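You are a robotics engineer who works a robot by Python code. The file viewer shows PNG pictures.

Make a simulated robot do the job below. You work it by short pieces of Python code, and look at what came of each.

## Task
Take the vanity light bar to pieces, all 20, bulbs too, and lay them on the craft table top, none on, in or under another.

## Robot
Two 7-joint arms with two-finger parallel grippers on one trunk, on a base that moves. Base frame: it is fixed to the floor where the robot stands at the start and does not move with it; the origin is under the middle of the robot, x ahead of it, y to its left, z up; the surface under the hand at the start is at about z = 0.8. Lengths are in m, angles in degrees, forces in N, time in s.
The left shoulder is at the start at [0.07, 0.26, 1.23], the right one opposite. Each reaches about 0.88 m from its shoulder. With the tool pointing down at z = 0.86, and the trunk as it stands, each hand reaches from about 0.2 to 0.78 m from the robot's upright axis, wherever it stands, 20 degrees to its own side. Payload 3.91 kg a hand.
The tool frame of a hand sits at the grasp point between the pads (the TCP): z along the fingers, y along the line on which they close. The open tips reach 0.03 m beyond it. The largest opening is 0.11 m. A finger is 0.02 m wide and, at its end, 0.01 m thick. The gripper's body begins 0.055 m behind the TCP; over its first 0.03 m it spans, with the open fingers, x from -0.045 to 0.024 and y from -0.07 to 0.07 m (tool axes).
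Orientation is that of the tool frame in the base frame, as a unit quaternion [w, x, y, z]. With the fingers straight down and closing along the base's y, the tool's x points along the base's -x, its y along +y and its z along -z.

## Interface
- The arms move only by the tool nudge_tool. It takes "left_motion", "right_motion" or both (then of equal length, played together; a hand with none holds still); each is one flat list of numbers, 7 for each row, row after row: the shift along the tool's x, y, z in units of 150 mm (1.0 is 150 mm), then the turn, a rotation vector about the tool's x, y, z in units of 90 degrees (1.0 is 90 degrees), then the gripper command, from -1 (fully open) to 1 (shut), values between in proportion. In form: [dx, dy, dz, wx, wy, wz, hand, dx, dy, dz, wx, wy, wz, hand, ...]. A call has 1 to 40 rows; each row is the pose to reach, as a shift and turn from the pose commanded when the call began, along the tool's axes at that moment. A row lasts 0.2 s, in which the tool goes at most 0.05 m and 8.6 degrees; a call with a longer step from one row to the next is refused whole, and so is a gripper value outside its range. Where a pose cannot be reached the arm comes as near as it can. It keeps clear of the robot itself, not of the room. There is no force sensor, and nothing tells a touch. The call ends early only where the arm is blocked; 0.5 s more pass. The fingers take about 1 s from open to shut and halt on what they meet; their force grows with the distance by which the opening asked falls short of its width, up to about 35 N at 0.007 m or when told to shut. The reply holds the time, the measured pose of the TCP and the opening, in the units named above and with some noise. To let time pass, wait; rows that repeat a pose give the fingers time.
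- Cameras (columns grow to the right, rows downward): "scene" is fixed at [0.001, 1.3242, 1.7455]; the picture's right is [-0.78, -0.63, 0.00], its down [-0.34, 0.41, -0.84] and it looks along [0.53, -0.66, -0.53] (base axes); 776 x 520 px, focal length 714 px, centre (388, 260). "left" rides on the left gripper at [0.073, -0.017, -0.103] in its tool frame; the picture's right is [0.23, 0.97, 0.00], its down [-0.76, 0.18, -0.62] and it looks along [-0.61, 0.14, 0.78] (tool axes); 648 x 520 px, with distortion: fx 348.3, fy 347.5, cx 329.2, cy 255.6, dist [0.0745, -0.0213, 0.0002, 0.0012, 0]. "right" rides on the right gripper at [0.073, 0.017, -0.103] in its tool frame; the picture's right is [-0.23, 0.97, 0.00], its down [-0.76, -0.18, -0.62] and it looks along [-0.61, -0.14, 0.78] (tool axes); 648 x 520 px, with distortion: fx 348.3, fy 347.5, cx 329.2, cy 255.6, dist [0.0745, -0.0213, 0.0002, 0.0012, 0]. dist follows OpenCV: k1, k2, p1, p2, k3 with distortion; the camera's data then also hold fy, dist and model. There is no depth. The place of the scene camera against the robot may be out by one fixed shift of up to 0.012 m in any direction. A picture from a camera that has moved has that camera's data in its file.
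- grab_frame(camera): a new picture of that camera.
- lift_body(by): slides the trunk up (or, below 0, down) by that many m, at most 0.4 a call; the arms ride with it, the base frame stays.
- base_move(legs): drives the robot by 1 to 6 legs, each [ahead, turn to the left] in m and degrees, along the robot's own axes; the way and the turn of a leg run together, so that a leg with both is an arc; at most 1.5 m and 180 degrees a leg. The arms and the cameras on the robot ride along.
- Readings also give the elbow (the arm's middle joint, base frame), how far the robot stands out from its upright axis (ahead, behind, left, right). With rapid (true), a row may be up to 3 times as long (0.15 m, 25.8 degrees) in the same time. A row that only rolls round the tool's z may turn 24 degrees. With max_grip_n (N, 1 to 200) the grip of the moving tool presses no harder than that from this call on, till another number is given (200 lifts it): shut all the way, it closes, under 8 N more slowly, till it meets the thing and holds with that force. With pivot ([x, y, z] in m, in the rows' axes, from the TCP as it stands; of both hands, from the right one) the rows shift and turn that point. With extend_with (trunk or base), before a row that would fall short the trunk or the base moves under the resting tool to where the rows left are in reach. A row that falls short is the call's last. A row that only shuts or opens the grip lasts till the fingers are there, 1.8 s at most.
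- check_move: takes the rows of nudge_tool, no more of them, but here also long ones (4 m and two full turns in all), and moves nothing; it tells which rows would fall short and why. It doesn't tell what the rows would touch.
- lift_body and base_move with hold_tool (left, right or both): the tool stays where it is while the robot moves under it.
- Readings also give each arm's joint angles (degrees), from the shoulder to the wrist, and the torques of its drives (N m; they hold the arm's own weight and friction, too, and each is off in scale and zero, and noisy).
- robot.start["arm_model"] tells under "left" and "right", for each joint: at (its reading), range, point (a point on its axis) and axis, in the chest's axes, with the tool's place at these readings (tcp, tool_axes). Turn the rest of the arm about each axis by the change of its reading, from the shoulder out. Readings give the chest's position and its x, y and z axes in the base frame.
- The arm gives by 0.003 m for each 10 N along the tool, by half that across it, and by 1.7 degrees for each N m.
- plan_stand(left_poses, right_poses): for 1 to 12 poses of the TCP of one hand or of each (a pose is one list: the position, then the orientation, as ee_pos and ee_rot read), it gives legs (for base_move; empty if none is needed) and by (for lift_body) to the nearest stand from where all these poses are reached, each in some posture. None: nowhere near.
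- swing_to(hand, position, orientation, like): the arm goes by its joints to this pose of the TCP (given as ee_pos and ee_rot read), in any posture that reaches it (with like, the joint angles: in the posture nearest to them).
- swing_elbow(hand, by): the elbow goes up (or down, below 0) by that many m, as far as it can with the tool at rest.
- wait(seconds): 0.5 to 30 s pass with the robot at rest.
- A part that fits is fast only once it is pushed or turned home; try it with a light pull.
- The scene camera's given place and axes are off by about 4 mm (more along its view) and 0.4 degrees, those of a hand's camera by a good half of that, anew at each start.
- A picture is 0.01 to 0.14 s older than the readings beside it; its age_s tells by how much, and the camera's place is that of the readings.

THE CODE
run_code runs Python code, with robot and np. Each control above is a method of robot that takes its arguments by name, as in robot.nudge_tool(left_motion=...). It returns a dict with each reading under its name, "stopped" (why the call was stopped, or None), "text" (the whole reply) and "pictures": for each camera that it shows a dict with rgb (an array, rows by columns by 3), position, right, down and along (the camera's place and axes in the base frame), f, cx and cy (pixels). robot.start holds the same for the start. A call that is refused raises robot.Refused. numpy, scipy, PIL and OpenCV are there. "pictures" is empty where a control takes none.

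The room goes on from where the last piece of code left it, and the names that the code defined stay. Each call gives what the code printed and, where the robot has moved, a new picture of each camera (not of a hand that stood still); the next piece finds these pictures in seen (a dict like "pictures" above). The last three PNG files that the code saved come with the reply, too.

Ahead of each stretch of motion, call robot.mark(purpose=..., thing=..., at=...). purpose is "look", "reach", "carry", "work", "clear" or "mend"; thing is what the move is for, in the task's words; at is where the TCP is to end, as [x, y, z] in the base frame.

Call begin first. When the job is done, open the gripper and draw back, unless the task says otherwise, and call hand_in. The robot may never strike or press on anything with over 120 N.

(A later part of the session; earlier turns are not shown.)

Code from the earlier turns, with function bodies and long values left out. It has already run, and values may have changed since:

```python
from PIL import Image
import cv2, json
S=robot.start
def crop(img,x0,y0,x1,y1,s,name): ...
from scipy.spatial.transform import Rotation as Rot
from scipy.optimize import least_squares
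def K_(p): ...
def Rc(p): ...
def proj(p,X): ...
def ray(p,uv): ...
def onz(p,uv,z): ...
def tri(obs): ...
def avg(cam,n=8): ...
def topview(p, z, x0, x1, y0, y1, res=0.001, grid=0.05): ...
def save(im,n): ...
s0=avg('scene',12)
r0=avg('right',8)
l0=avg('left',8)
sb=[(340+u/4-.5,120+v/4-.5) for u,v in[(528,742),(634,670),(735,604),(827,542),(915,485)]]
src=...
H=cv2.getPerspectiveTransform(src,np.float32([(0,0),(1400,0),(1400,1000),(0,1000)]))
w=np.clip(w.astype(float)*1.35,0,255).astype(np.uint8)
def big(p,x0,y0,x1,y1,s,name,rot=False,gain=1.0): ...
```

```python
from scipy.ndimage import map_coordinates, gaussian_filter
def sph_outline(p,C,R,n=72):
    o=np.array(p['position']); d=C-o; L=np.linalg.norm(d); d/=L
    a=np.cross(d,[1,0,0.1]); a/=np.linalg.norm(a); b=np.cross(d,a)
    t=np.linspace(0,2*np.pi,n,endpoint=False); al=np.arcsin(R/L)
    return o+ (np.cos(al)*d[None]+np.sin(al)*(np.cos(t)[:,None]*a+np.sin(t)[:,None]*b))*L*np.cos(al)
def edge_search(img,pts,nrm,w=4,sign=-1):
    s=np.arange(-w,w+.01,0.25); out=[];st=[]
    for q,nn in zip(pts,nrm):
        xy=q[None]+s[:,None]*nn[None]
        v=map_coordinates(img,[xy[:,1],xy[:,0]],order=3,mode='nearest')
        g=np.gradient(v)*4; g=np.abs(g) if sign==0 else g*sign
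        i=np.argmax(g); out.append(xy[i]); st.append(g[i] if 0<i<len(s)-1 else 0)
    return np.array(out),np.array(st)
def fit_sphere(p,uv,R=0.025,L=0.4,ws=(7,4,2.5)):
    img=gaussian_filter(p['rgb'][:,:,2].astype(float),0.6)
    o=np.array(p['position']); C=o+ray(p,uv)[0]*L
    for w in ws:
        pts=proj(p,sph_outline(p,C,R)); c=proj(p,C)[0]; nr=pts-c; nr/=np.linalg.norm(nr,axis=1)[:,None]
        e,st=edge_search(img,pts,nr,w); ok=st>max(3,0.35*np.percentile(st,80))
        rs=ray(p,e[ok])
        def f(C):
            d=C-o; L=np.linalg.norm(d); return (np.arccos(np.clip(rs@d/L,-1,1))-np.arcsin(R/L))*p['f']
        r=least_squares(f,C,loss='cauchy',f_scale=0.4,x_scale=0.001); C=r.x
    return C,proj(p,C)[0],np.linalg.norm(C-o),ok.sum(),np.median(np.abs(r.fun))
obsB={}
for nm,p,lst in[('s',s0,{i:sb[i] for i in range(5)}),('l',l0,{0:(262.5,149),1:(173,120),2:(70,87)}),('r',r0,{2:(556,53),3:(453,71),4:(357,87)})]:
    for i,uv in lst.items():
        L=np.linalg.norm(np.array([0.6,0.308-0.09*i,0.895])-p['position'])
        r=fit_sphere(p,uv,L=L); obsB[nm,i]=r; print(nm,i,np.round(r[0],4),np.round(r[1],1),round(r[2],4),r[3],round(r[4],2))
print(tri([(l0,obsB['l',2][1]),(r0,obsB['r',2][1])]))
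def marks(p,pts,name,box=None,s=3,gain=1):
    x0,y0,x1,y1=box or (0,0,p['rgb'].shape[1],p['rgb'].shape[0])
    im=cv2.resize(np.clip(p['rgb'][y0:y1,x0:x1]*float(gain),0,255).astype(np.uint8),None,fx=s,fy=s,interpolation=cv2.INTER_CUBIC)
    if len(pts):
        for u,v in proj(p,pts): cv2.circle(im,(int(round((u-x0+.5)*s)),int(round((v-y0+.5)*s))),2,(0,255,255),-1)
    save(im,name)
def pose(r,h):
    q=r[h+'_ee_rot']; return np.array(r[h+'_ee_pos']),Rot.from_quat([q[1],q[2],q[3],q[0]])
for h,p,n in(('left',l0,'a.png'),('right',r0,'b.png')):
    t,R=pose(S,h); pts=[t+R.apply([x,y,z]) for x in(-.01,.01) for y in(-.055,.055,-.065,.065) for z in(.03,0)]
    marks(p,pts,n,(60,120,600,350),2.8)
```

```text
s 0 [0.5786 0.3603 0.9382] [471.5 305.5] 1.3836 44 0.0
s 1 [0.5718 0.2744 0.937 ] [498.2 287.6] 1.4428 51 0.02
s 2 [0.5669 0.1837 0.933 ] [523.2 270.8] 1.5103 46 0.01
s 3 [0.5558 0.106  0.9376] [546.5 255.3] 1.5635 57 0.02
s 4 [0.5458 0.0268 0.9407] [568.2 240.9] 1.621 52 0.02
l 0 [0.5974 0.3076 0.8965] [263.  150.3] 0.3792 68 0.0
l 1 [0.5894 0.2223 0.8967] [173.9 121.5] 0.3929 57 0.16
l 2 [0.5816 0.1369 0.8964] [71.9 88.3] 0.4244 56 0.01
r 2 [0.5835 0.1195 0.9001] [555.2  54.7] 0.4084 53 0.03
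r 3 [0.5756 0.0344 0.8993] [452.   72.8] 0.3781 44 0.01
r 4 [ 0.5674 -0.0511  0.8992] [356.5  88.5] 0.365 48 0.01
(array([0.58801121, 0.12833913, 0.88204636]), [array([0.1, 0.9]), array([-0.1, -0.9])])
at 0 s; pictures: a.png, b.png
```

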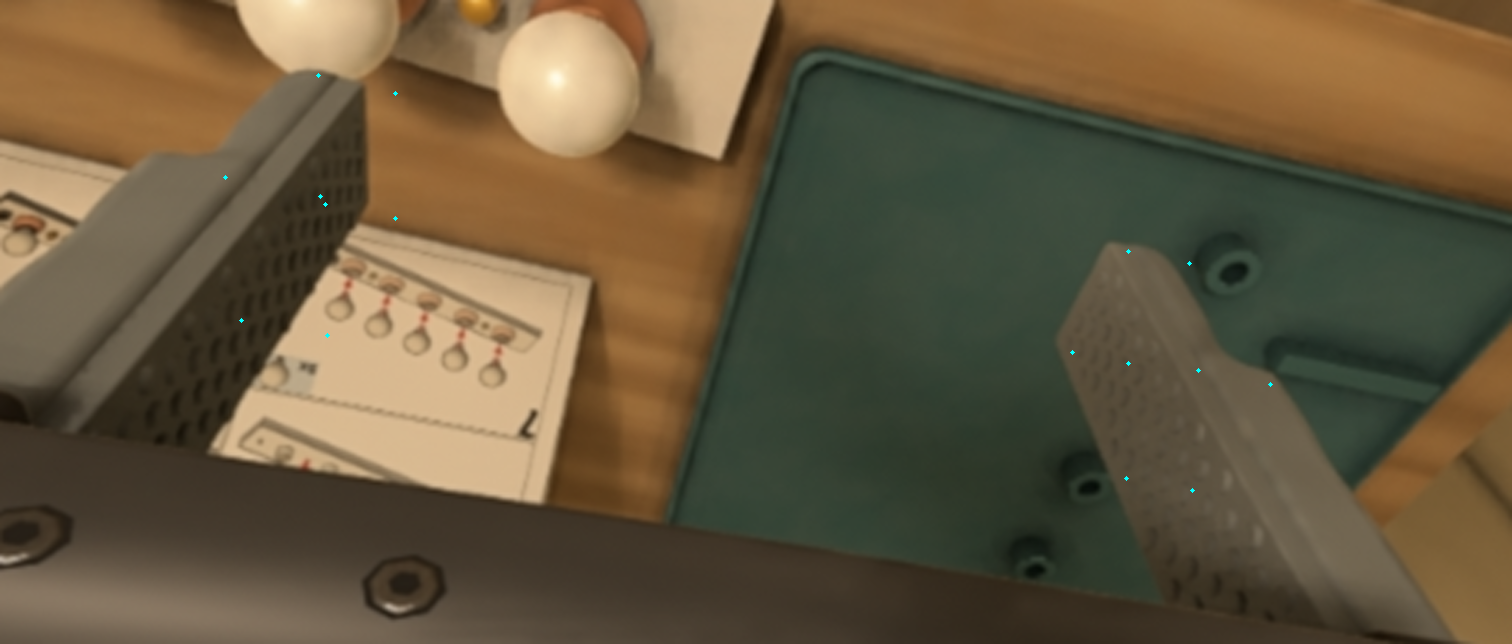

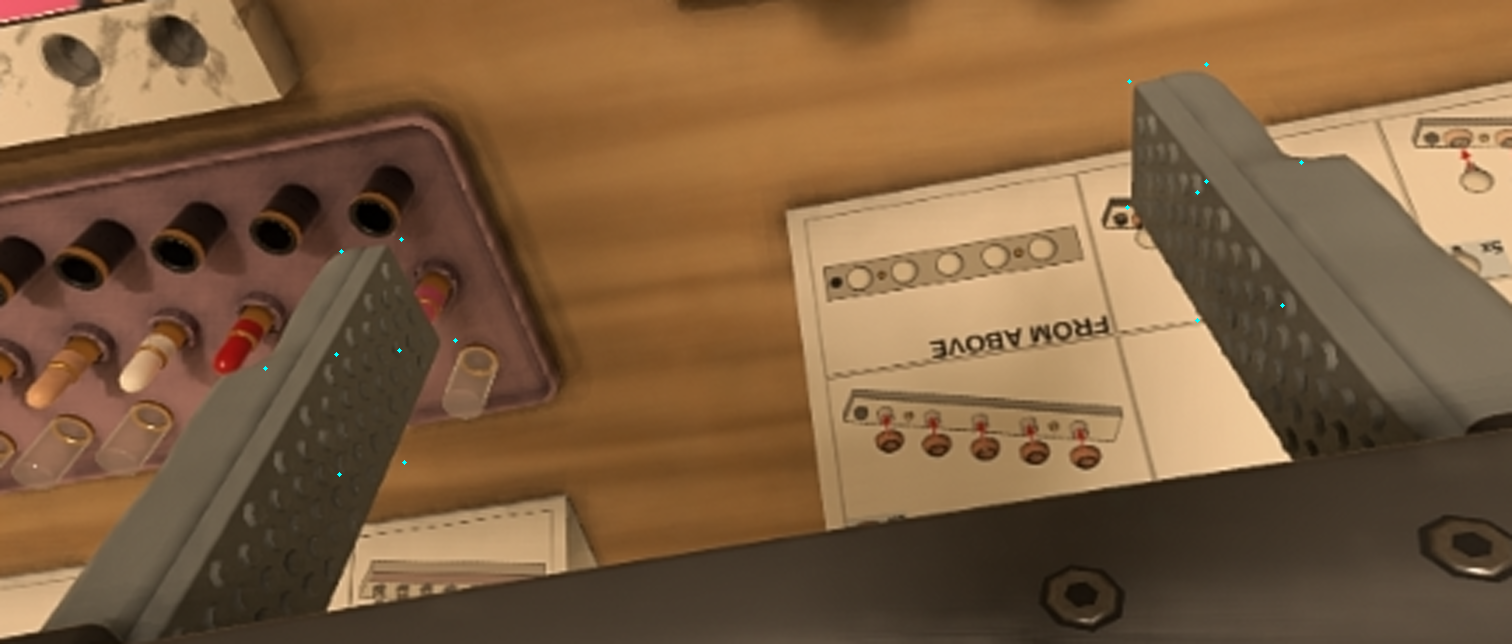

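```python
def edge_search(img,pts,nrm,w=4,sign=-1):
    s=np.arange(-w,w+.01,0.25); 
    xy=pts[:,None,:]+s[None,:,None]*nrm[:,None,:]
    v=map_coordinates(img,[xy[...,1],xy[...,0]],order=3,mode='nearest')
    g=np.gradient(v,axis=1)*4; g=np.abs(g) if sign==0 else g*sign
    i=np.argmax(g,1); n=np.arange(len(pts)); ins=(i>0)&(i<len(s)-1); j=np.clip(i,1,len(s)-2)
    a,b,c=g[n,j-1],g[n,j],g[n,j+1]; off=np.where(ins,0.5*(a-c)/np.minimum(a-2*b+c,-1e-9),0)
    return pts+(s[j]+off*0.25)[:,None]*nrm, np.where(ins,b,0)
for nm,p,lst in[('s',s0,{i:sb[i] for i in range(5)}),('l',l0,{0:(262.5,149),1:(173,120),2:(70,87)}),('r',r0,{2:(556,53),3:(453,71),4:(357,87)})]:
    for i,uv in lst.items():
        L=np.linalg.norm(np.array([0.6,0.308-0.09*i,0.885])-p['position'])
        r=fit_sphere(p,uv,R=0.026,L=L); obsB[nm,i]=r; print(nm,i,np.round(r[0],4),np.round(r[1],1),round(r[2],4),r[3],round(r[4],2))
def tiles(items,name,h=12,s=10,cols=6,gain=1.0):
    ts=[]
    for p,(u,v) in items:
        u=int(round(u));v=int(round(v))
        im=cv2.copyMakeBorder(p['rgb'],h,h,h,h,cv2.BORDER_CONSTANT)[v:v+2*h+1,u:u+2*h+1].astype(float)
        lo,hi=im.min(),im.max(); im=((im-lo)/(hi-lo+1e-6)*255).astype(np.uint8)
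        im=cv2.resize(im,None,fx=s,fy=s,interpolation=cv2.INTER_CUBIC); c=int((h+.5)*s)
        for k in range(-10,11,5):
            cv2.line(im,(c+k*s,0),(c+k*s,6),(0,255,255),1); cv2.line(im,(0,c+k*s),(6,c+k*s),(0,255,255),1)
        cv2.drawMarker(im,(c,c),(0,255,255),cv2.MARKER_CROSS,9,1); cv2.putText(im,'%d: %d,%d'%(len(ts),u,v),(8,im.shape[0]-6),0,0.5,(255,255,0),1)
        im[-1]=0; im[:,-1]=0; ts.append(im)
    while len(ts)%cols: ts.append(np.zeros_like(ts[0]))
    save(np.vstack([np.hstack(ts[i:i+cols]) for i in range(0,len(ts),cols)]),name)
tiles([(s0,(434,335)),(s0,(462,351)),(s0,(594,257)),(s0,(414,313)),(s0,(518,240)),(s0,(462,359)),
(l0,(318,176)),(l0,(336,118)),(r0,(284,44)),(l0,(271,219)),(r0,(341,195)),(r0,(297,119)),
(l0,(499,216)),(l0,(448,293)),(l0,(428,321)),(s0,(348,406)),(s0,(317,386)),(s0,(289,368)),
(l0,(189,149)),(l0,(191,191)),(l0,(456,206)),(l0,(437,242)),(l0,(230,121)),(s0,(484,316)),
(r0,(464,151)),(r0,(464,192)),(r0,(197,208)),(r0,(216,242)),(r0,(396,69)),(s0,(555,267))],'a.png')
tiles([(l0,(66,311)),(l0,(204,328)),(l0,(478,369)),(l0,(580,385)),(r0,(66,391)),(r0,(169,373)),(r0,(446,333)),(r0,(585,316))],'b.png',cols=4)
```

```text
s 0 [0.603  0.3196 0.9043] [471.6 305.4] 1.442 46 0.09
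s 1 [0.5955 0.2309 0.9035] [498.2 287.6] 1.5025 51 0.09
s 2 [0.589  0.139  0.9012] [523.3 270.8] 1.5695 46 0.06
s 3 [0.578  0.0571 0.9052] [546.5 255.3] 1.6263 57 0.09
s 4 [ 0.5677 -0.0252  0.9084] [568.2 240.9] 1.6861 52 0.08
l 0 [0.6035 0.3062 0.8827] [263.  150.3] 0.3944 68 0.08
l 1 [0.595  0.2176 0.8832] [173.9 121.6] 0.4083 57 0.1
l 2 [0.587  0.1287 0.8826] [71.9 88.3] 0.4413 56 0.07
r 2 [0.5876 0.1265 0.886 ] [555.2  54.7] 0.4247 53 0.07
r 3 [0.5794 0.038  0.8853] [452.   72.8] 0.3931 44 0.03
r 4 [ 0.571  -0.0509  0.8847] [356.5  88.5] 0.38 48 0.05
at 0 s; pictures: a.png, b.png
```

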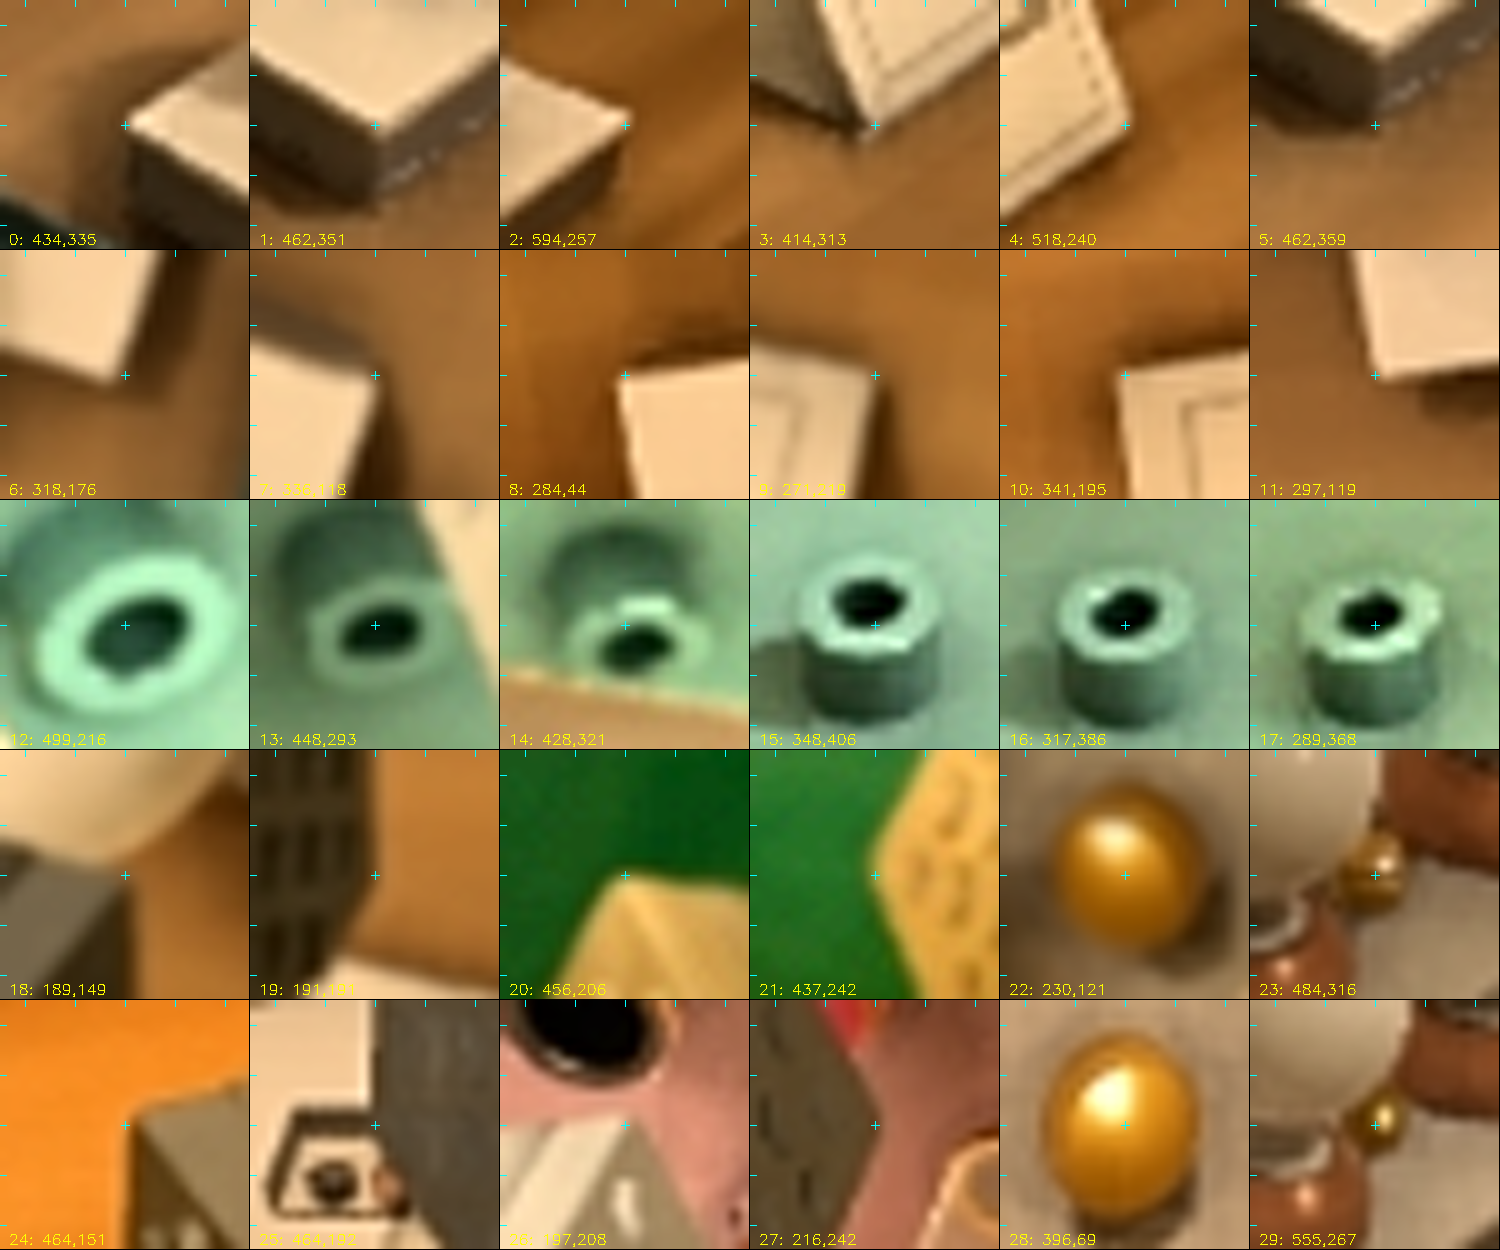

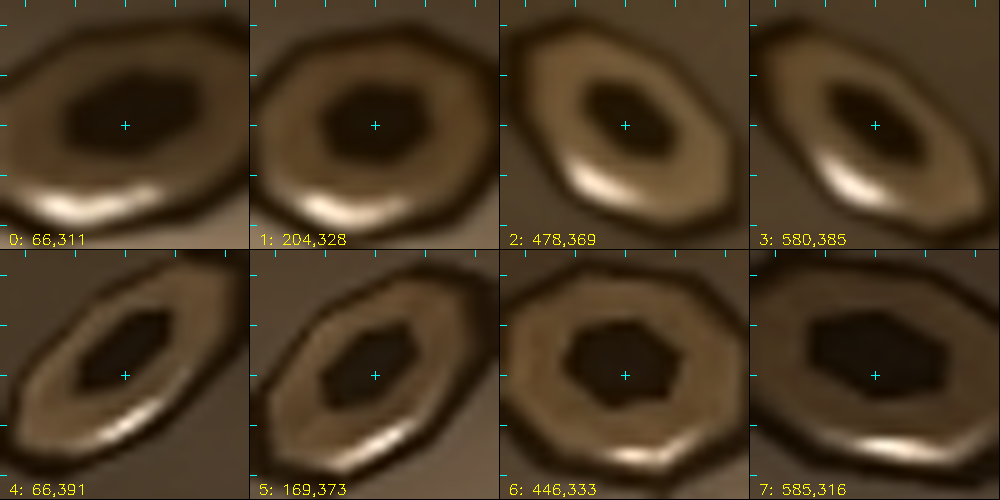

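```python
def corr(p,c):
    q=dict(p); R=Rc(p); R2=Rot.from_rotvec(c[3:]).as_matrix()@R
    q['position']=np.array(p['position'])+R.T@c[:3]; q['right'],q['down'],q['along']=R2; return q
def meanpose(h,n=8):
    rs=[robot.grab_frame(camera='scene') for i in range(n)]
    return np.mean([r[h+'_ee_pos'] for r in rs],0), Rot.concatenate([pose(r,h)[1] for r in rs]).mean()
print(robot.grab_frame(camera='scene').keys())
TP={h:meanpose(h) for h in('left','right')}
P0={'s':s0,'l':l0,'r':r0}
free={'shL':[('s',(413.3,313.6)),('l',(271.0,218.6))],'shR':[('s',(518.6,240.0)),('r',(340.2,194.7))],
't0':[('s',(347.4,403.8)),('l',(500.0,216.9))],'t1':[('s',(317.0,384.8)),('l',(448.6,293.7))],'t2':[('s',(288.6,367.0)),('l',(429.0,323.4))],
'n0':[('s',(483.9,315.3)),('l',(230.3,120.5))],'n1':[('s',(555.0,266.3)),('r',(395.6,69.0))]}
cor={(1,1):[('s',(434.0,334.7)),('l',(316.8,177.0))],(-1,1):[('s',(462.7,352.5)),('l',(336.6,118.2))],(-1,-1):[('s',(595.0,256.4)),('r',(283.1,44.1))],(1,-1):[('r',(297.2,119.5))]}
fing={'l':{(1,-1):(189.5,149),(-1,-1):(191,191),(1,1):(455.3,205.8),(-1,1):(436.3,241.5)},'r':{(1,1):(464.4,150),(-1,1):(463.6,191),(1,-1):(197.5,206.8),(-1,-1):(216.5,241.5)}}
scr={'l':[(66.7,309.8),(204,327.8),(478.6,368.4),(580.2,384.9)],'r':[(66,388.8),(168.5,372.1),(445.8,331.8),(585.2,314.3)]}
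def barpt(b,u,v,z): c,s=np.cos(b[2]),np.sin(b[2]); return np.array([b[0]+c*u-s*v,b[1]+s*u+c*v,z])
def res(x,show=False):
    cs={'s':x[0:6],'l':x[6:12],'r':x[12:18]}; P={k:corr(P0[k],cs[k]) for k in cs}
    b=x[18:21]; zc,L,W,pit,zb,Rb,off=x[21:28]; fw,fo,fz=x[28:31]; sx,sz,s1,s2=x[31:35]; F=x[35:].reshape(-1,3)
    r=[cs['s'][:3]/0.008,cs['s'][3:]/0.006,cs['l'][:3]/0.002,cs['l'][3:]/0.004,cs['r'][:3]/0.002,cs['r'][3:]/0.004]
    for (k,i),o in obsB.items():
        C=barpt(b,0,off+(2-i)*pit,zb); r.append((proj(P[k],C)[0]-o[1])/0.2)
        r.append([(np.linalg.norm(C-P[k]['position'])/Rb/(o[2]/0.026)-1)/(0.004 if k!='s' else 0.03)])
    for (a,c),ob in cor.items():
        for k,uv in ob: r.append((proj(P[k],barpt(b,a*W/2,c*L/2,zc))[0]-uv)/0.5)
    for X,ob in zip(F,free.values()):
        for k,uv in ob: r.append((proj(P[k],X)[0]-uv)/0.5)
    for k,h in(('l','left'),('r','right')):
        t,R=TP[h]
        for (a,c),uv in fing[k].items(): r.append((proj(P[k],t+R.apply([a*fw,c*fo,fz]))[0]-uv)/1.0)
        for yy,uv in zip((-s2,-s1,s1,s2),scr[k]): r.append((proj(P[k],t+R.apply([sx,yy,sz]))[0]-uv)/0.5)
    r.append([(fw-0.0095)/0.001,(fo-0.055)/0.0005,(fz-0.029)/0.002,(sx-0.024)/0.003])
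    if show: print([np.round(q,1).tolist() for q in r])
    return np.concatenate(r)
x0=np.r_[np.zeros(18),0.587,0.128,-0.09,0.82,0.5,0.076,0.09,0.884,0.026,0,0.01,0.055,0.03,0.024,-0.06,0.03,0.055,np.ravel([tri([(P0[k],uv) for k,uv in ob])[0] for ob in free.values()])]
sol=least_squares(res,x0,x_scale=0.001); x=sol.x; res(x,True)
np.set_printoptions(precision=4,suppress=True,linewidth=150)
sd=np.sqrt(np.diag(np.linalg.inv(sol.jac.T@sol.jac)))
print(x[:18].reshape(3,6)); print(x[18:35]); print(sd[18:35]); print(dict(zip(free,x[35:].reshape(-1,3))))
CAL={'scene':x[0:6].copy(),'left':x[6:12].copy(),'right':x[12:18].copy()}
```

```text
dict_keys(['stopped', 'text', 'taken', 'pictures'])
Traceback (most recent call last):
  File "code7", line 9, in <module>
    TP={h:meanpose(h) for h in('left','right')}
          ~~~~~~~~^^^
  File "code7", line 7, in meanpose
    return np.mean([r[h+'_ee_pos'] for r in rs],0), Rot.concatenate([pose(r,h)[1] for r in rs]).mean()
                    ~^^^^^^^^^^^^^
KeyError: 'left_ee_pos'
at 0 s; pictures: none, as the robot has not moved
```

```python
np.set_printoptions(precision=4,suppress=True,linewidth=150)
MOUNT={}
for h in('left','right'):
    t,R=pose(S,h); p=S['pictures'][h]
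    MOUNT[h]=(R.inv().apply(p['position']-t), Rc(p)@R.as_matrix()); print(MOUNT[h])
def toolpose(p,h):
    m,Rm=MOUNT[h]; R=Rot.from_matrix(Rc(p).T@Rm); return np.array(p['position'])-R.apply(m),R
TP={'left':toolpose(l0,'left'),'right':toolpose(r0,'right')}; print(TP['left'][0],TP['right'][0])
print(robot.grab_frame(camera='left')['text'])
P0={'s':s0,'l':l0,'r':r0}
free={'shL':[('s',(413.3,313.6)),('l',(271.0,218.6))],'shR':[('s',(518.6,240.0)),('r',(340.2,194.7))],
't0':[('s',(347.4,403.8)),('l',(500.0,216.9))],'t1':[('s',(317.0,384.8)),('l',(448.6,293.7))],'t2':[('s',(288.6,367.0)),('l',(429.0,323.4))],
'n0':[('s',(483.9,315.3)),('l',(230.3,120.5))],'n1':[('s',(555.0,266.3)),('r',(395.6,69.0))]}
cor={(1,1):[('s',(434.0,334.7)),('l',(316.8,177.0))],(-1,1):[('s',(462.7,352.5)),('l',(336.6,118.2))],(-1,-1):[('s',(595.0,256.4)),('r',(283.1,44.1))],(1,-1):[('r',(297.2,119.5))]}
fing={'l':{(1,-1):(189.5,149),(-1,-1):(191,191),(1,1):(455.3,205.8),(-1,1):(436.3,241.5)},'r':{(1,1):(464.4,150),(-1,1):(463.6,191),(1,-1):(197.5,206.8),(-1,-1):(216.5,241.5)}}
scr={'l':[(66.7,309.8),(204,327.8),(478.6,368.4),(580.2,384.9)],'r':[(66,388.8),(168.5,372.1),(445.8,331.8),(585.2,314.3)]}
def barpt(b,u,v,z): c,s=np.cos(b[2]),np.sin(b[2]); return np.array([b[0]+c*u-s*v,b[1]+s*u+c*v,z])
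def res(x,show=False):
    cs={'s':x[0:6],'l':x[6:12],'r':x[12:18]}; P={k:corr(P0[k],cs[k]) for k in cs}
    b=x[18:21]; zc,L,W,pit,zb,Rb,off=x[21:28]; fw,fo,fz=x[28:31]; sx,sz,s1,s2=x[31:35]; F=x[35:].reshape(-1,3)
    r=[cs['s'][:3]/0.008,cs['s'][3:]/0.006,cs['l'][:3]/0.002,cs['l'][3:]/0.004,cs['r'][:3]/0.002,cs['r'][3:]/0.004]
    for (k,i),o in obsB.items():
        C=barpt(b,0,off+(2-i)*pit,zb); r.append((proj(P[k],C)[0]-o[1])/0.2)
        r.append([(np.linalg.norm(C-P[k]['position'])/Rb/(o[2]/0.026)-1)/(0.004 if k!='s' else 0.03)])
    for (a,c),ob in cor.items():
        for k,uv in ob: r.append((proj(P[k],barpt(b,a*W/2,c*L/2,zc))[0]-uv)/0.5)
    for X,ob in zip(F,free.values()):
        for k,uv in ob: r.append((proj(P[k],X)[0]-uv)/0.5)
    for k,h in(('l','left'),('r','right')):
        t,R=TP[h]
        for (a,c),uv in fing[k].items(): r.append((proj(P[k],t+R.apply([a*fw,c*fo,fz]))[0]-uv)/1.0)
        for yy,uv in zip((-s2,-s1,s1,s2),scr[k]): r.append((proj(P[k],t+R.apply([sx,yy,sz]))[0]-uv)/0.5)
    r.append([(fw-0.0095)/0.001,(fo-0.055)/0.0005,(fz-0.029)/0.002,(sx-0.024)/0.003])
    if show: print([np.round(q,1).tolist() for q in r])
    return np.concatenate(r)
x0=np.r_[np.zeros(18),0.587,0.128,-0.09,0.82,0.5,0.076,0.09,0.884,0.026,0,0.01,0.055,0.03,0.024,-0.06,0.03,0.055,np.ravel([tri([(P0[k],uv) for k,uv in ob])[0] for ob in free.values()])]
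sol=least_squares(res,x0,x_scale=0.001); x=sol.x; res(x,True)
sd=np.sqrt(np.diag(np.linalg.inv(sol.jac.T@sol.jac)))
print(x[:18].reshape(3,6)); print(x[18:35]); print(sd[18:35]); print(dict(zip(free,x[35:].reshape(-1,3))))
CAL={'scene':x[0:6].copy(),'left':x[6:12].copy(),'right':x[12:18].copy()}
```

```text
(array([ 0.0738, -0.019 , -0.1013]), array([[ 0.229 ,  0.9734, -0.0004],
       [-0.761 ,  0.1788, -0.6237],
       [-0.607 ,  0.1432,  0.7817]]))
(array([ 0.0736,  0.0166, -0.1038]), array([[-0.2273,  0.9738,  0.0003],
       [-0.7617, -0.1776, -0.6231],
       [-0.6067, -0.1418,  0.7822]]))
[0.5207 0.3604 1.1416] [ 0.5536 -0.0738  1.1498]
taken
[[6.8, 1.9, -8.1], [-1.5, 5.7, -7.9], [1.7, 2.3, 0.7], [-5.1, 0.5, 0.4], [0.2, 1.0, 1.9], [-5.2, -0.4, 0.8], [3.7, 5.5], [1.6], [0.9, 2.9], [1.5], [-2.1, 0.9], [1.3], [-3.7, -2.2], [1.4], [-4.5, -5.6], [1.5], [-0.9, 3.4], [-0.5], [-0.7, 0.7], [0.3], [-0.2, -2.4], [0.3], [0.2, 1.3], [0.3], [0.0, -0.9], [-0.4], [-0.7, -2.5], [-1.0], [6.0, 6.2], [0.4, 2.3], [4.9, 0.8], [0.1, 3.1], [-0.4, -2.8], [0.1, -1.4], [0.3, 1.5], [8.8, 7.1], [-0.2, 7.4], [4.8, 3.2], [1.2, 2.9], [9.3, 7.2], [-0.1, 8.7], [-14.5, -15.9], [1.9, -17.3], [-8.9, -11.8], [1.9, -12.2], [3.4, 1.2], [0.2, 1.7], [0.5, 0.2], [0.1, 0.2], [1.4, -0.7], [0.5, -0.2], [0.6, 0.7], [1.4, -0.7], [0.3, -3.1], [-0.3, -1.5], [-0.8, 1.9], [0.1, 3.2], [0.3, -0.0], [0.5, 1.7], [1.0, 0.1], [0.2, -0.1], [0.0, 0.7], [0.4, 0.9], [0.1, -0.2], [-0.7, -1.0], [-0.2, 0.8, 0.7, -0.7]]
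[[ 0.0543  0.0152 -0.0645 -0.0093  0.0343 -0.0477]
 [ 0.0035  0.0046  0.0015 -0.0203  0.0021  0.0014]
 [ 0.0005  0.002   0.0037 -0.0209 -0.0016  0.0032]]
[ 0.5842  0.1293 -0.0958  0.8196  0.4995  0.0773  0.0898  0.8808  0.0261 -0.0002  0.0093  0.0554  0.0304  0.0218 -0.064   0.0246  0.0449]
[0.0009 0.0004 0.0013 0.0018 0.0011 0.0005 0.0001 0.0015 0.0001 0.0003 0.0002 0.0004 0.0013 0.0006 0.0012 0.0004 0.0006]
{'shL': array([0.7378, 0.3233, 0.8046]), 'shR': array([ 0.7166, -0.0944,  0.8049]), 't0': array([0.6538, 0.6386, 0.8189]), 't1': array([0.7822, 0.6232, 0.8189]), 't2': array([0.8587, 0.6212, 0.8214]), 'n0': array([0.5962, 0.2631, 0.8313]), 'n1': array([ 0.5708, -0.0043,  0.8274])}
at 0 s; pictures: none, as the robot has not moved
```

```python
free['t1']=[('s',(288.6,367.0)),('l',(448.6,293.7))]; del free['t2']
x0=np.r_[np.zeros(18),0.587,0.128,-0.09,0.82,0.5,0.076,0.09,0.884,0.026,0,0.01,0.055,0.03,0.024,-0.06,0.03,0.055,np.ravel([tri([(P0[k],uv) for k,uv in ob])[0] for ob in free.values()])]
sol=least_squares(res,x0,x_scale=0.001); x=sol.x; res(x,True)
sd=np.sqrt(np.diag(np.linalg.inv(sol.jac.T@sol.jac)))
print(x[:18].reshape(3,6)); print(x[18:35]); print(sd[18:35]); print(dict(zip(free,x[35:].reshape(-1,3))))
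CAL={'scene':x[0:6].copy(),'left':x[6:12].copy(),'right':x[12:18].copy()}
sc=corr(s0,CAL['scene']); lc=corr(l0,CAL['left']); rc=corr(r0,CAL['right'])
for z in np.arange(0.794,0.806,0.002): print(round(z,3),proj(sc,barpt(x[18:21],-x[23]/2,x[22]/2,z)))
print([robot.grab_frame(camera='left')['pictures']['left']['position'] for i in range(3)])
save(topview(sc,0.8,0.45,1.2,-0.5,0.95,0.001,0.05),'a.png')
```

```text
[[-0.3, 1.1, -0.9], [0.5, -0.2, 0.2], [1.7, 1.2, -0.1], [0.2, 0.1, 0.0], [0.2, -0.1, 1.0], [0.2, -0.8, 0.3], [0.0, 0.3], [0.3], [0.5, -0.1], [0.3], [-0.1, 0.3], [0.2], [0.0, -0.2], [0.3], [0.3, -0.7], [0.5], [-0.0, -0.3], [0.1], [0.3, 0.1], [0.5], [-0.1, 0.1], [0.1], [-0.1, -0.1], [0.2], [-0.0, -0.2], [-0.3], [0.2, 0.1], [-0.9], [-1.0, 0.9], [0.1, -0.6], [-0.2, -0.7], [-0.8, 1.1], [-0.8, 0.4], [-0.6, -0.7], [0.4, 1.0], [0.3, 0.3], [-0.0, 0.3], [0.1, 0.1], [0.0, 0.1], [0.0, 0.0], [-0.0, 0.0], [-0.2, -0.2], [0.0, -0.2], [-0.3, -0.1], [-0.0, -0.2], [-0.1, -0.1], [-0.0, -0.0], [0.4, -0.3], [-0.1, 0.2], [0.0, 0.3], [0.6, -1.3], [-0.4, -0.2], [0.5, -0.0], [0.2, 0.3], [-0.4, 0.2], [0.1, -0.1], [0.0, 1.6], [0.4, 0.0], [0.0, -0.4], [0.1, -0.3], [-0.2, 0.4], [0.1, 0.1], [-0.1, -0.4], [-0.2, 0.7, -0.1, -0.4]]
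[[-0.0022  0.0088 -0.0075  0.003  -0.0015  0.0014]
 [ 0.0034  0.0024 -0.0002  0.0009  0.0005  0.0001]
 [ 0.0003 -0.0001  0.0021  0.0006 -0.0034  0.0013]]
[ 0.59    0.1298 -0.0922  0.8216  0.5017  0.0771  0.0902  0.8802  0.0263 -0.      0.0093  0.0553  0.0287  0.0227 -0.0643  0.0252  0.0458]
[0.001  0.0004 0.0013 0.0018 0.0011 0.0005 0.0001 0.0015 0.0001 0.0003 0.0002 0.0004 0.0013 0.0006 0.0012 0.0003 0.0006]
{'shL': array([0.7421, 0.3247, 0.8037]), 'shR': array([ 0.7248, -0.096 ,  0.8033]), 't0': array([0.654 , 0.6384, 0.8233]), 't1': array([0.8099, 0.6352, 0.8234]), 'n0': array([0.6016, 0.2647, 0.8317]), 'n1': array([ 0.5771, -0.005 ,  0.8297])}
0.794 [[461.7874 362.722 ]]
0.796 [[461.8445 361.9614]]
0.798 [[461.9017 361.1996]]
0.8 [[461.959  360.4367]]
0.802 [[462.0164 359.6726]]
0.804 [[462.0739 358.9074]]
0.806 [[462.1314 358.1411]]
[array([0.4469, 0.3415, 1.2429]), array([0.4469, 0.3415, 1.2429]), array([0.4469, 0.3415, 1.2429])]
at 0 s; pictures: a.png
```

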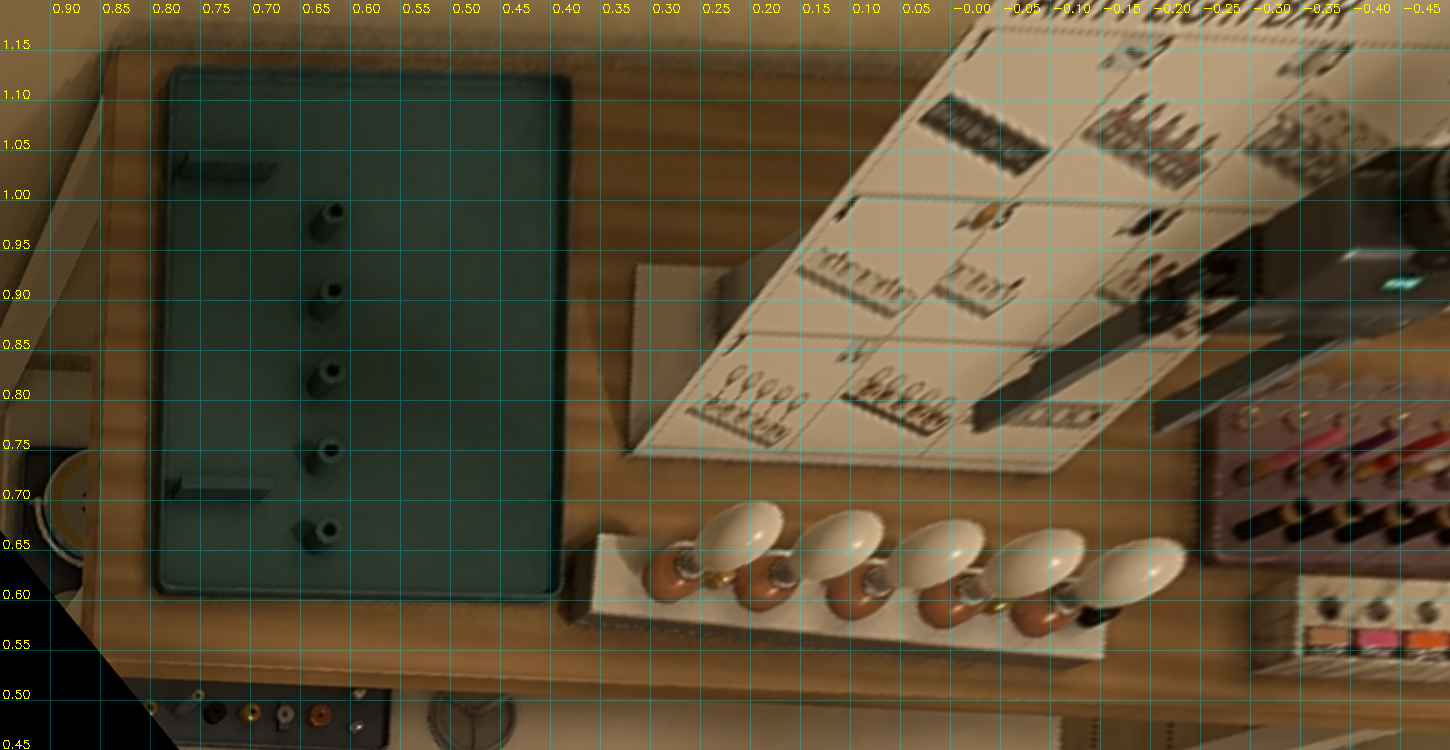

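```python
BAR=x[18:21].copy()
AM=S['arm_model']
def fk(h,q,full=False):
    m=AM[h]; T=np.eye(4); pts=[];axs=[]
    for i in range(7):
        a=np.array(m['axis'][i]); a=a/np.linalg.norm(a); p=np.array(m['point'][i])
        pts.append(T[:3,:3]@p+T[:3,3]); axs.append(T[:3,:3]@a)
        th=np.radians(q[i]-m['at'][i]); Kx=np.array([[0,-a[2],a[1]],[a[2],0,-a[0]],[-a[1],a[0],0]])
        R=np.eye(3)+np.sin(th)*Kx+(1-np.cos(th))*Kx@Kx; Ti=np.eye(4); Ti[:3,:3]=R; Ti[:3,3]=p-R@p; T=T@Ti
    t=T[:3,:3]@np.array(m['tcp'])+T[:3,3]; R=T[:3,:3]@np.array(m['tool_axes']).T
    return (t,R,np.array(pts),np.array(axs)) if full else (t,R)
def ik(h,t,R,q0,chest,iters=60,mid=0.03):
    rg=np.array(AM[h]['range']); q=np.clip(np.array(q0,float),rg[:,0],rg[:,1]); tt=np.array(t)-chest; Rm=R.as_matrix()
    for it in range(iters):
        p,Rr,pts,axs=fk(h,q,True)
        e=np.r_[tt-p,0.3*Rot.from_matrix(Rm@Rr.T).as_rotvec()]
        J=np.vstack([np.cross(axs,p-pts).T,0.3*axs.T])
        u=(q-rg.mean(1))/(np.diff(rg)[:,0]/2); w=np.ones(7)
        for k in range(2):
            Jw=J*w; Jp=Jw.T@np.linalg.inv(Jw@Jw.T+1e-4*np.eye(6)); dq=w*(Jp@e+(np.eye(7)-Jp@Jw)@(-mid*u**3*(it<iters-10)))
            qn=q+np.degrees(dq); w=np.where((qn<rg[:,0])|(qn>rg[:,1]),0.01,w)
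        q=np.clip(q+np.clip(np.degrees(dq),-12,12),rg[:,0],rg[:,1])
    return q,np.linalg.norm(e),pts+chest
R_DOWN=Rot.from_matrix(np.diag([-1.,1,-1]))
def ori(cam_az,tilt=0,side=0):
    # cam_az: azimuth (deg) of the tool's +x (camera side); tilt>0: fingers point toward that azimuth (camera goes on top)
    return Rot.from_euler('z',cam_az-180,degrees=True)*R_DOWN*Rot.from_euler('y',tilt,degrees=True)*Rot.from_euler('x',side,degrees=True)
def quat(R): q=R.as_quat(); return [float(q[3]),float(q[0]),float(q[1]),float(q[2])]
print(ori(0,60).as_matrix())
rng=np.random.default_rng(0)
def ikbest(h,t,R,chest,n=8):
    rg=np.array(AM[h]['range']); out=[]
    for k in range(n):
        q0=np.array(AM[h]['at']) if k==0 else np.r_[rng.uniform(40,140),rng.uniform(0,60),rng.uniform(-140,0),rng.uniform(40,120),rng.uniform(-60,60),rng.uniform(-60,60),rng.uniform(-150,150)]
        q,e,pts=ik(h,t,R,q0,chest); mg=np.min(np.minimum(q-rg[:,0],rg[:,1]-q))
        out.append((e>0.002,-mg if e<=0.002 else e,q,e,pts[3]))
    out.sort(key=lambda a:a[:2]); return out[0][2:]
BULB=[barpt(BAR,0,(2-i)*0.09,0.880) for i in range(5)]; print(np.array(BULB))
for bx in(0.0,0.14):
  ch=np.array([bx,0,1.23]); print('base',bx)
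  for az,tl in((0,60),(180,-60),(20,60),(200,-60),(85,60)):
    for i in(4,2,0):
        q,e,el=ikbest('right',BULB[i],ori(az-5.3,tl),ch,5); print(az,tl,i,np.round(q),round(e,4),np.round(el,2))
```

```text
[[ 0.5    0.     0.866]
 [ 0.    -1.     0.   ]
 [ 0.866  0.    -0.5  ]]
[[ 0.6065  0.309   0.88  ]
 [ 0.5983  0.2194  0.88  ]
 [ 0.59    0.1298  0.88  ]
 [ 0.5817  0.0402  0.88  ]
 [ 0.5734 -0.0494  0.88  ]]
base 0.0
0 60 4 [ 61.  16. -98. 103.  -9. -91. -70.] 0.0 [ 0.39 -0.34  1.05]
0 60 2 [ 60. -12. -93.  70. -18. -87. -66.] 0.0 [ 0.38 -0.15  1.05]
0 60 0 [ 48. -23. -96.  48.   8. -75. -93.] 0.1042 [ 0.36 -0.08  1.06]
180 -60 4 [  63.   16. -104.  103.    8.  -91.   98.] 0.0 [ 0.4  -0.33  1.05]
180 -60 2 [ 59. -11. -94.  71.  -9. -87. 106.] 0.0 [ 0.38 -0.16  1.04]
180 -60 0 [  81.  -23. -111.   68.  -64.  -60. -172.] 0.1706 [ 0.4  -0.09  1.16]
20 60 4 [  60.   24. -103.  107.   20.  -70. -105.] 0.0 [ 0.38 -0.39  1.05]
20 60 2 [ 60.  -2. -97.  82.   1. -71. -91.] 0.0 [ 0.39 -0.21  1.04]
20 60 0 [ 60. -23. -95.  45.  -5. -64. -87.] 0.126 [ 0.32 -0.08  1.01]
200 -60 4 [ 35.  20. -73. 106.  32. -64.  33.] 0.0 [ 0.29 -0.36  0.94]
200 -60 2 [ 57.  -2. -96.  82.   8. -71.  80.] 0.0 [ 0.39 -0.22  1.02]
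200 -60 0 [ 49. -23. -85.  43.  -0. -66.  68.] 0.129 [ 0.36 -0.08  1.06]
85 60 4 [  72.   32. -103.   88.  -13.   14. -116.] 0.0 [ 0.39 -0.44  1.12]
85 60 2 [  70.    8. -100.   70.  -15.    8. -112.] 0.0 [ 0.42 -0.28  1.1 ]
85 60 0 [  72.  -23. -111.   32.   -7.   23. -101.] 0.0295 [ 0.38 -0.08  1.09]
base 0.14
0 60 4 [ -9. -18. -47. 119.  71. -31. 133.] 0.0 [ 0.18 -0.12  0.88]
0 60 2 [  51.  -12.  -95.   91.  -24. -110.  -59.] 0.0 [ 0.49 -0.15  1.  ]
0 60 0 [  51.  -23. -102.   72.    6.  -93.  -92.] 0.108 [ 0.49 -0.08  1.05]
180 -60 4 [ -8. -17. -48. 119.  72. -32. -47.] 0.0 [ 0.18 -0.13  0.88]
180 -60 2 [ 10. -23. -70.  85.  84. -34. -20.] 0.0327 [ 0.28 -0.09  0.9 ]
180 -60 0 [ 58. -23. -92.  72.  -3. -93. 105.] 0.0917 [ 0.47 -0.08  1.02]
20 60 4 [ -2.   0. -53. 126.  62. -52. 144.] 0.0 [ 0.21 -0.24  0.85]
20 60 2 [  62.   -5. -111.  102.    1.  -94.  -76.] 0.0 [ 0.54 -0.2   1.05]
20 60 0 [  64.  -23. -102.   73.    6.  -82.  -93.] 0.0431 [ 0.47 -0.08  1.02]
200 -60 4 [ 49.  19. -88. 126. -66. -99. 144.] 0.0 [ 0.49 -0.35  0.99]
200 -60 2 [  58.   -5. -101.  101.  -30.  -94.  123.] 0.0 [ 0.53 -0.2   1.03]
200 -60 0 [  46.  -23. -106.   70.   11.  -79.   83.] 0.0653 [ 0.49 -0.08  1.05]
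85 60 4 [  70.   41. -111.  116.   -4.   -7. -119.] 0.0 [ 0.49 -0.49  1.11]
85 60 2 [  65.   15. -102.  100.  -12.  -17. -111.] 0.0 [ 0.55 -0.33  1.07]
85 60 0 [  64.  -13. -100.   68.  -15.  -11. -108.] 0.0 [ 0.53 -0.14  1.07]
at 0 s; pictures: none, as the robot has not moved
```

```python
def tcp_for(C,R,d): return np.array(C)-R.apply([0,0,d])
for bx,cz in((0.13,1.23),(0.16,1.23),(0.16,1.17)):
    ch=np.array([bx,0,cz]); print('base',bx,cz)
    q0=[70,30,-105,100,-10,0,-110]
    for nm,C,R in[('b4',BULB[4],ori(55,66)),('b2',BULB[2],ori(60,66)),('b0',BULB[0],ori(65,66)),('p0',[.875,-.195,.827],ori(35,2)),('p2',[.73,-.19,.827],ori(45,2)),('p4',[.585,-.19,.827],ori(55,2))]:
        q,e,pts=ik('right',tcp_for(C,R,0.012),R,q0,ch,120); print(nm,np.round(q),round(e,4),np.round(pts[3],2),np.round(pts[4],2))
    q0=[90,40,-110,90,-50,20,100]
    for nm,C,R in[('c0',[.607,.31,.835],ori(130)),('c4',[.573,-.05,.835],ori(100)),('C0',[.57,.80,.835],ori(180)),('C4',[.56,.5,.835],ori(180)),('F',[.535,.2,.835],ori(178)),('cov',[.68,.13,.835],ori(87))]:
        q,e,pts=ik('left',C,R,q0,ch,120); print(nm,np.round(q),round(e,4),np.round(pts[3],2),np.round(pts[4],2))
# sheet top corner from the scene camera: on the plane through the bottom edge
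shL=np.array([0.7421,0.3247,0.8037]); shR=np.array([0.7248,-0.096,0.8033]); e=(shL-shR)/np.linalg.norm(shL-shR)
for uv,b in(((361,185.5),shL),((476.5,129.5),shR)):
    r=ray(sc,uv)[0]; o=sc['position']; t=((b-o)@e)/(r@e); X=o+t*r; print(X,np.linalg.norm(X-b),np.degrees(np.arctan2(X[0]-b[0],X[2]-b[2])))
t,R=TP['left']; pts=[t+R.apply(v) for v in [(0,0,0),(0.073,-0.017,-0.103),(0,0,-0.19)]+[(a,b,c) for a in(-.045,.024) for b in(-.07,.07) for c in(-.055,-.085)]]
marks(sc,pts,'a.png',(460,30,620,260),5,1.8)
```

```text
base 0.13 1.23
b4 [  39.   44.  -83.  124.    2.  -31. -131.] 0.0 [ 0.39 -0.5   1.  ] [ 0.45 -0.28  0.97]
b2 [  50.   17.  -93.  107.    2.  -38. -124.] 0.0 [ 0.48 -0.34  0.99] [ 0.5  -0.11  0.96]
b0 [  56.  -10.  -97.   75.   -3.  -29. -115.] 0.0 [ 0.5  -0.16  1.02] [0.53 0.07 0.98]
p0 [  84.   -3. -146.   24.  -46.   42.  -74.] 0.0318 [ 0.57 -0.22  1.17] [ 0.79 -0.17  1.09]
p2 [  86.   18. -111.   71.  -66.    3.  -80.] 0.0 [ 0.57 -0.35  1.19] [ 0.72 -0.19  1.11]
p4 [  86.   28. -112.  110.  -67.  -12.  -65.] 0.0 [ 0.55 -0.41  1.19] [ 0.6 -0.2  1.1]
c0 [  83.   43. -106.  103.  -70.  -10.   99.] 0.0 [0.49 0.5  1.18] [0.62 0.32 1.1 ]
c4 [  83.   -9. -109.   83.  -72.   -5.  103.] 0.0 [0.57 0.17 1.18] [ 0.58 -0.05  1.1 ]
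C0 [  74.   53. -147.   16.  -38.   58.   89.] 0.0581 [0.43 0.53 1.08] [0.57 0.71 1.03]
C4 [ 74.  68. -95.  98. -71.  -8. 119.] 0.0 [0.36 0.6  1.18] [0.57 0.51 1.1 ]
F [ 72.  32. -94. 117. -84. -19. 171.] 0.0083 [0.52 0.44 1.13] [0.57 0.21 1.1 ]
cov [  85.   13. -110.   80.  -68.   -1.   65.] 0.0 [0.57 0.32 1.19] [0.68 0.13 1.1 ]
base 0.16 1.23
b4 [  34.   44.  -82.  128.    5.  -34. -136.] 0.0 [ 0.4  -0.5   0.99] [ 0.45 -0.28  0.96]
b2 [  47.   17.  -93.  111.    6.  -42. -129.] 0.0 [ 0.5  -0.34  0.98] [ 0.5  -0.11  0.96]
b0 [  55.  -10.  -98.   80.   -1.  -33. -116.] 0.0 [ 0.53 -0.16  1.01] [0.53 0.07 0.97]
p0 [  87.   -0. -141.   28.  -48.   39.  -77.] 0.0945 [ 0.59 -0.18  1.13] [ 0.8  -0.13  1.06]
p2 [  86.   21. -110.   81.  -66.   -1.  -75.] 0.0 [ 0.59 -0.37  1.19] [ 0.72 -0.2   1.11]
p4 [  86.   28. -113.  116.  -67.  -15.  -59.] 0.0 [ 0.57 -0.41  1.19] [ 0.6 -0.2  1.1]
c0 [  82.   45. -107.  110.  -71.  -13.  104.] 0.0 [0.51 0.51 1.18] [0.62 0.32 1.1 ]
c4 [  83.   -9. -109.   90.  -72.   -6.  109.] 0.0 [0.59 0.17 1.18] [ 0.58 -0.05  1.1 ]
C0 [  75.   56. -143.   20.  -43.   53.   83.] 0.0 [0.44 0.56 1.15] [0.58 0.74 1.07]
C4 [ 72.  72. -94. 104. -71. -10. 121.] 0.0 [0.37 0.61 1.18] [0.57 0.51 1.1 ]
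F [ 68.  35. -91. 120. -84. -20. 168.] 0.0297 [0.53 0.45 1.11] [0.58 0.23 1.09]
cov [  85.   15. -110.   89.  -68.   -4.   71.] 0.0 [0.6  0.33 1.19] [0.69 0.13 1.1 ]
base 0.16 1.17
b4 [  40.   45.  -79.  136.   -5.  -42. -125.] 0.0 [ 0.42 -0.51  0.95] [ 0.46 -0.28  0.96]
b2 [  53.   17.  -89.  118.   -5.  -49. -118.] 0.0 [ 0.53 -0.34  0.94] [ 0.51 -0.11  0.96]
b0 [  61.  -10.  -94.   87.   -8.  -39. -108.] 0.0 [ 0.55 -0.17  0.99] [0.54 0.07 0.97]
p0 [  90.   -4. -147.   26.  -53.   48.  -77.] 0.0 [ 0.61 -0.22  1.14] [ 0.82 -0.16  1.08]
p2 [  94.   22. -112.   87.  -68.    4.  -70.] 0.0 [ 0.59 -0.38  1.18] [ 0.72 -0.19  1.11]
p4 [  95.   28. -113.  122.  -68.   -8.  -54.] 0.0 [ 0.58 -0.42  1.19] [ 0.59 -0.2   1.11]
c0 [  93.   46. -110.  116.  -73.   -6.  109.] 0.0 [0.51 0.51 1.17] [0.61 0.31 1.1 ]
c4 [  93.   -9. -109.   96.  -70.    1.  115.] 0.0 [0.6  0.17 1.18] [ 0.57 -0.05  1.1 ]
C0 [  87.   58. -144.   23.  -58.   49.   71.] 0.0 [0.44 0.57 1.13] [0.59 0.75 1.08]
C4 [ 85.  74. -98. 109. -78.  -6. 125.] 0.0 [0.36 0.61 1.15] [0.56 0.51 1.1 ]
F [ 79.  37. -93. 125. -84. -10. 172.] 0.0395 [0.55 0.46 1.11] [0.58 0.23 1.09]
cov [  94.   16. -112.   95.  -69.    2.   76.] 0.0 [0.6  0.34 1.18] [0.68 0.13 1.1 ]
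[0.8932 0.3182 1.0653] 0.30213510404902894 30.005868543110424
[ 0.8784 -0.1026  1.0621] 0.3010399642879478 30.68696304867641
at 0 s; pictures: a.png
```

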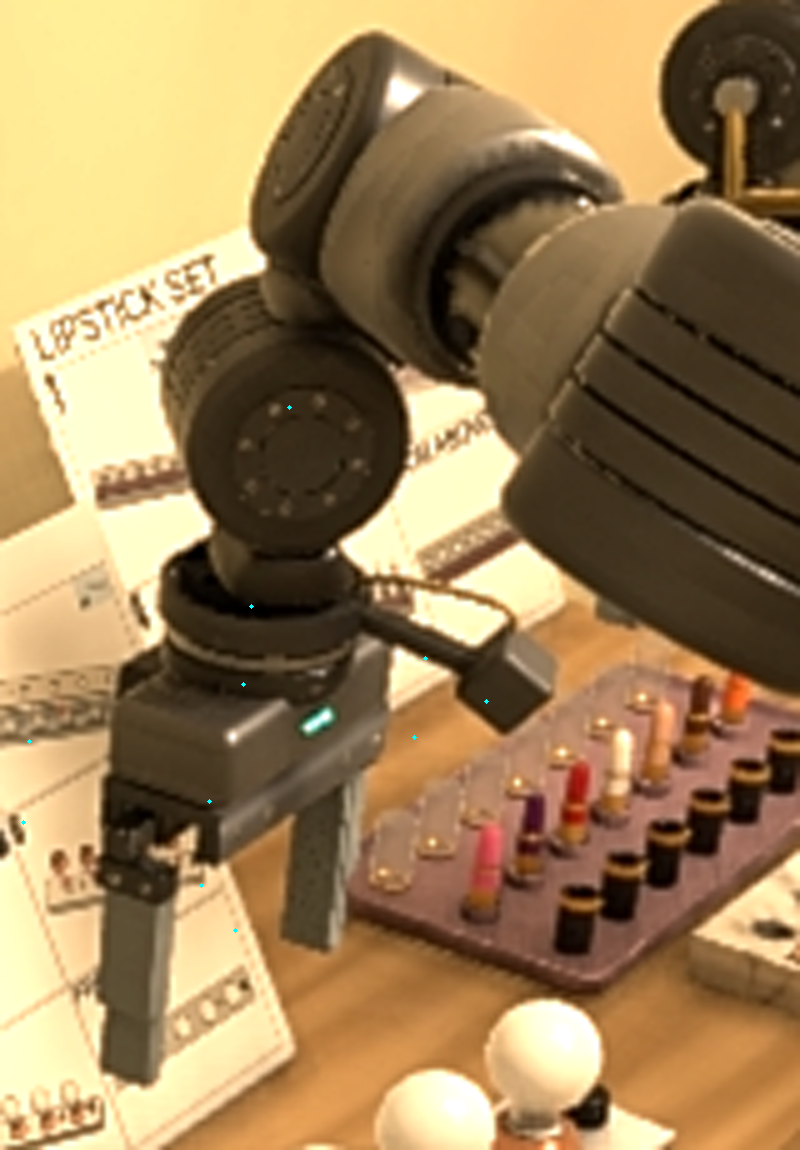

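```python
robot.mark(purpose='reach',thing='vanity light bar',at=[0.714,-0.074,1.15])
r=robot.base_move(legs=[[0.16,0]])
print(r['text'])
LAST=r
for h in('left','right'):
    p=r['pictures'].get(h)
    if p is not None:
        t,R=pose(r,h); print(h,R.inv().apply(p['position']-t), Rc(p)@R.as_matrix())
```

```text
time_s: 1.9
left_ee_pos: [0.6789, 0.3601, 1.1398]
left_ee_rot: [0.0, 0.001, 1.0, 0.0]
left_grip_width: 0.1103
left_joint angles: [129.0, 41.1, -120.4, 97.5, -83.6, 27.7, 140.2]
left_joint torques: [21.44, -5.52, 6.11, -3.03, -0.28, 0.38, 0.31]
left_elbow: [0.4709, 0.4911, 1.409]
right_ee_pos: [0.7105, -0.074, 1.1478]
right_ee_rot: [0.0, 0.002, 1.0, 0.001]
right_grip_width: 0.1098
right_joint angles: [139.6, -4.8, -146.7, 89.8, -27.7, 49.5, -172.5]
right_joint torques: [18.94, 3.99, 1.41, -5.3, -0.04, 0.18, -0.12]
right_elbow: [0.4893, -0.2116, 1.4984]
trunk travel left (down, up): [-0.74, 0.2]
robot x, y, heading: [0.1547, -0.0019, 0.1]
stands out: [0.603, 0.284, 0.571, 0.323]
chest position: [0.1573, -0.0001, 1.2293]
chest axes: [[1.0, -0.0001, -0.002], [0.0001, 1.0, -0.0002], [0.002, 0.0002, 1.0]]
at 2 s; pictures: scene, right, left
```

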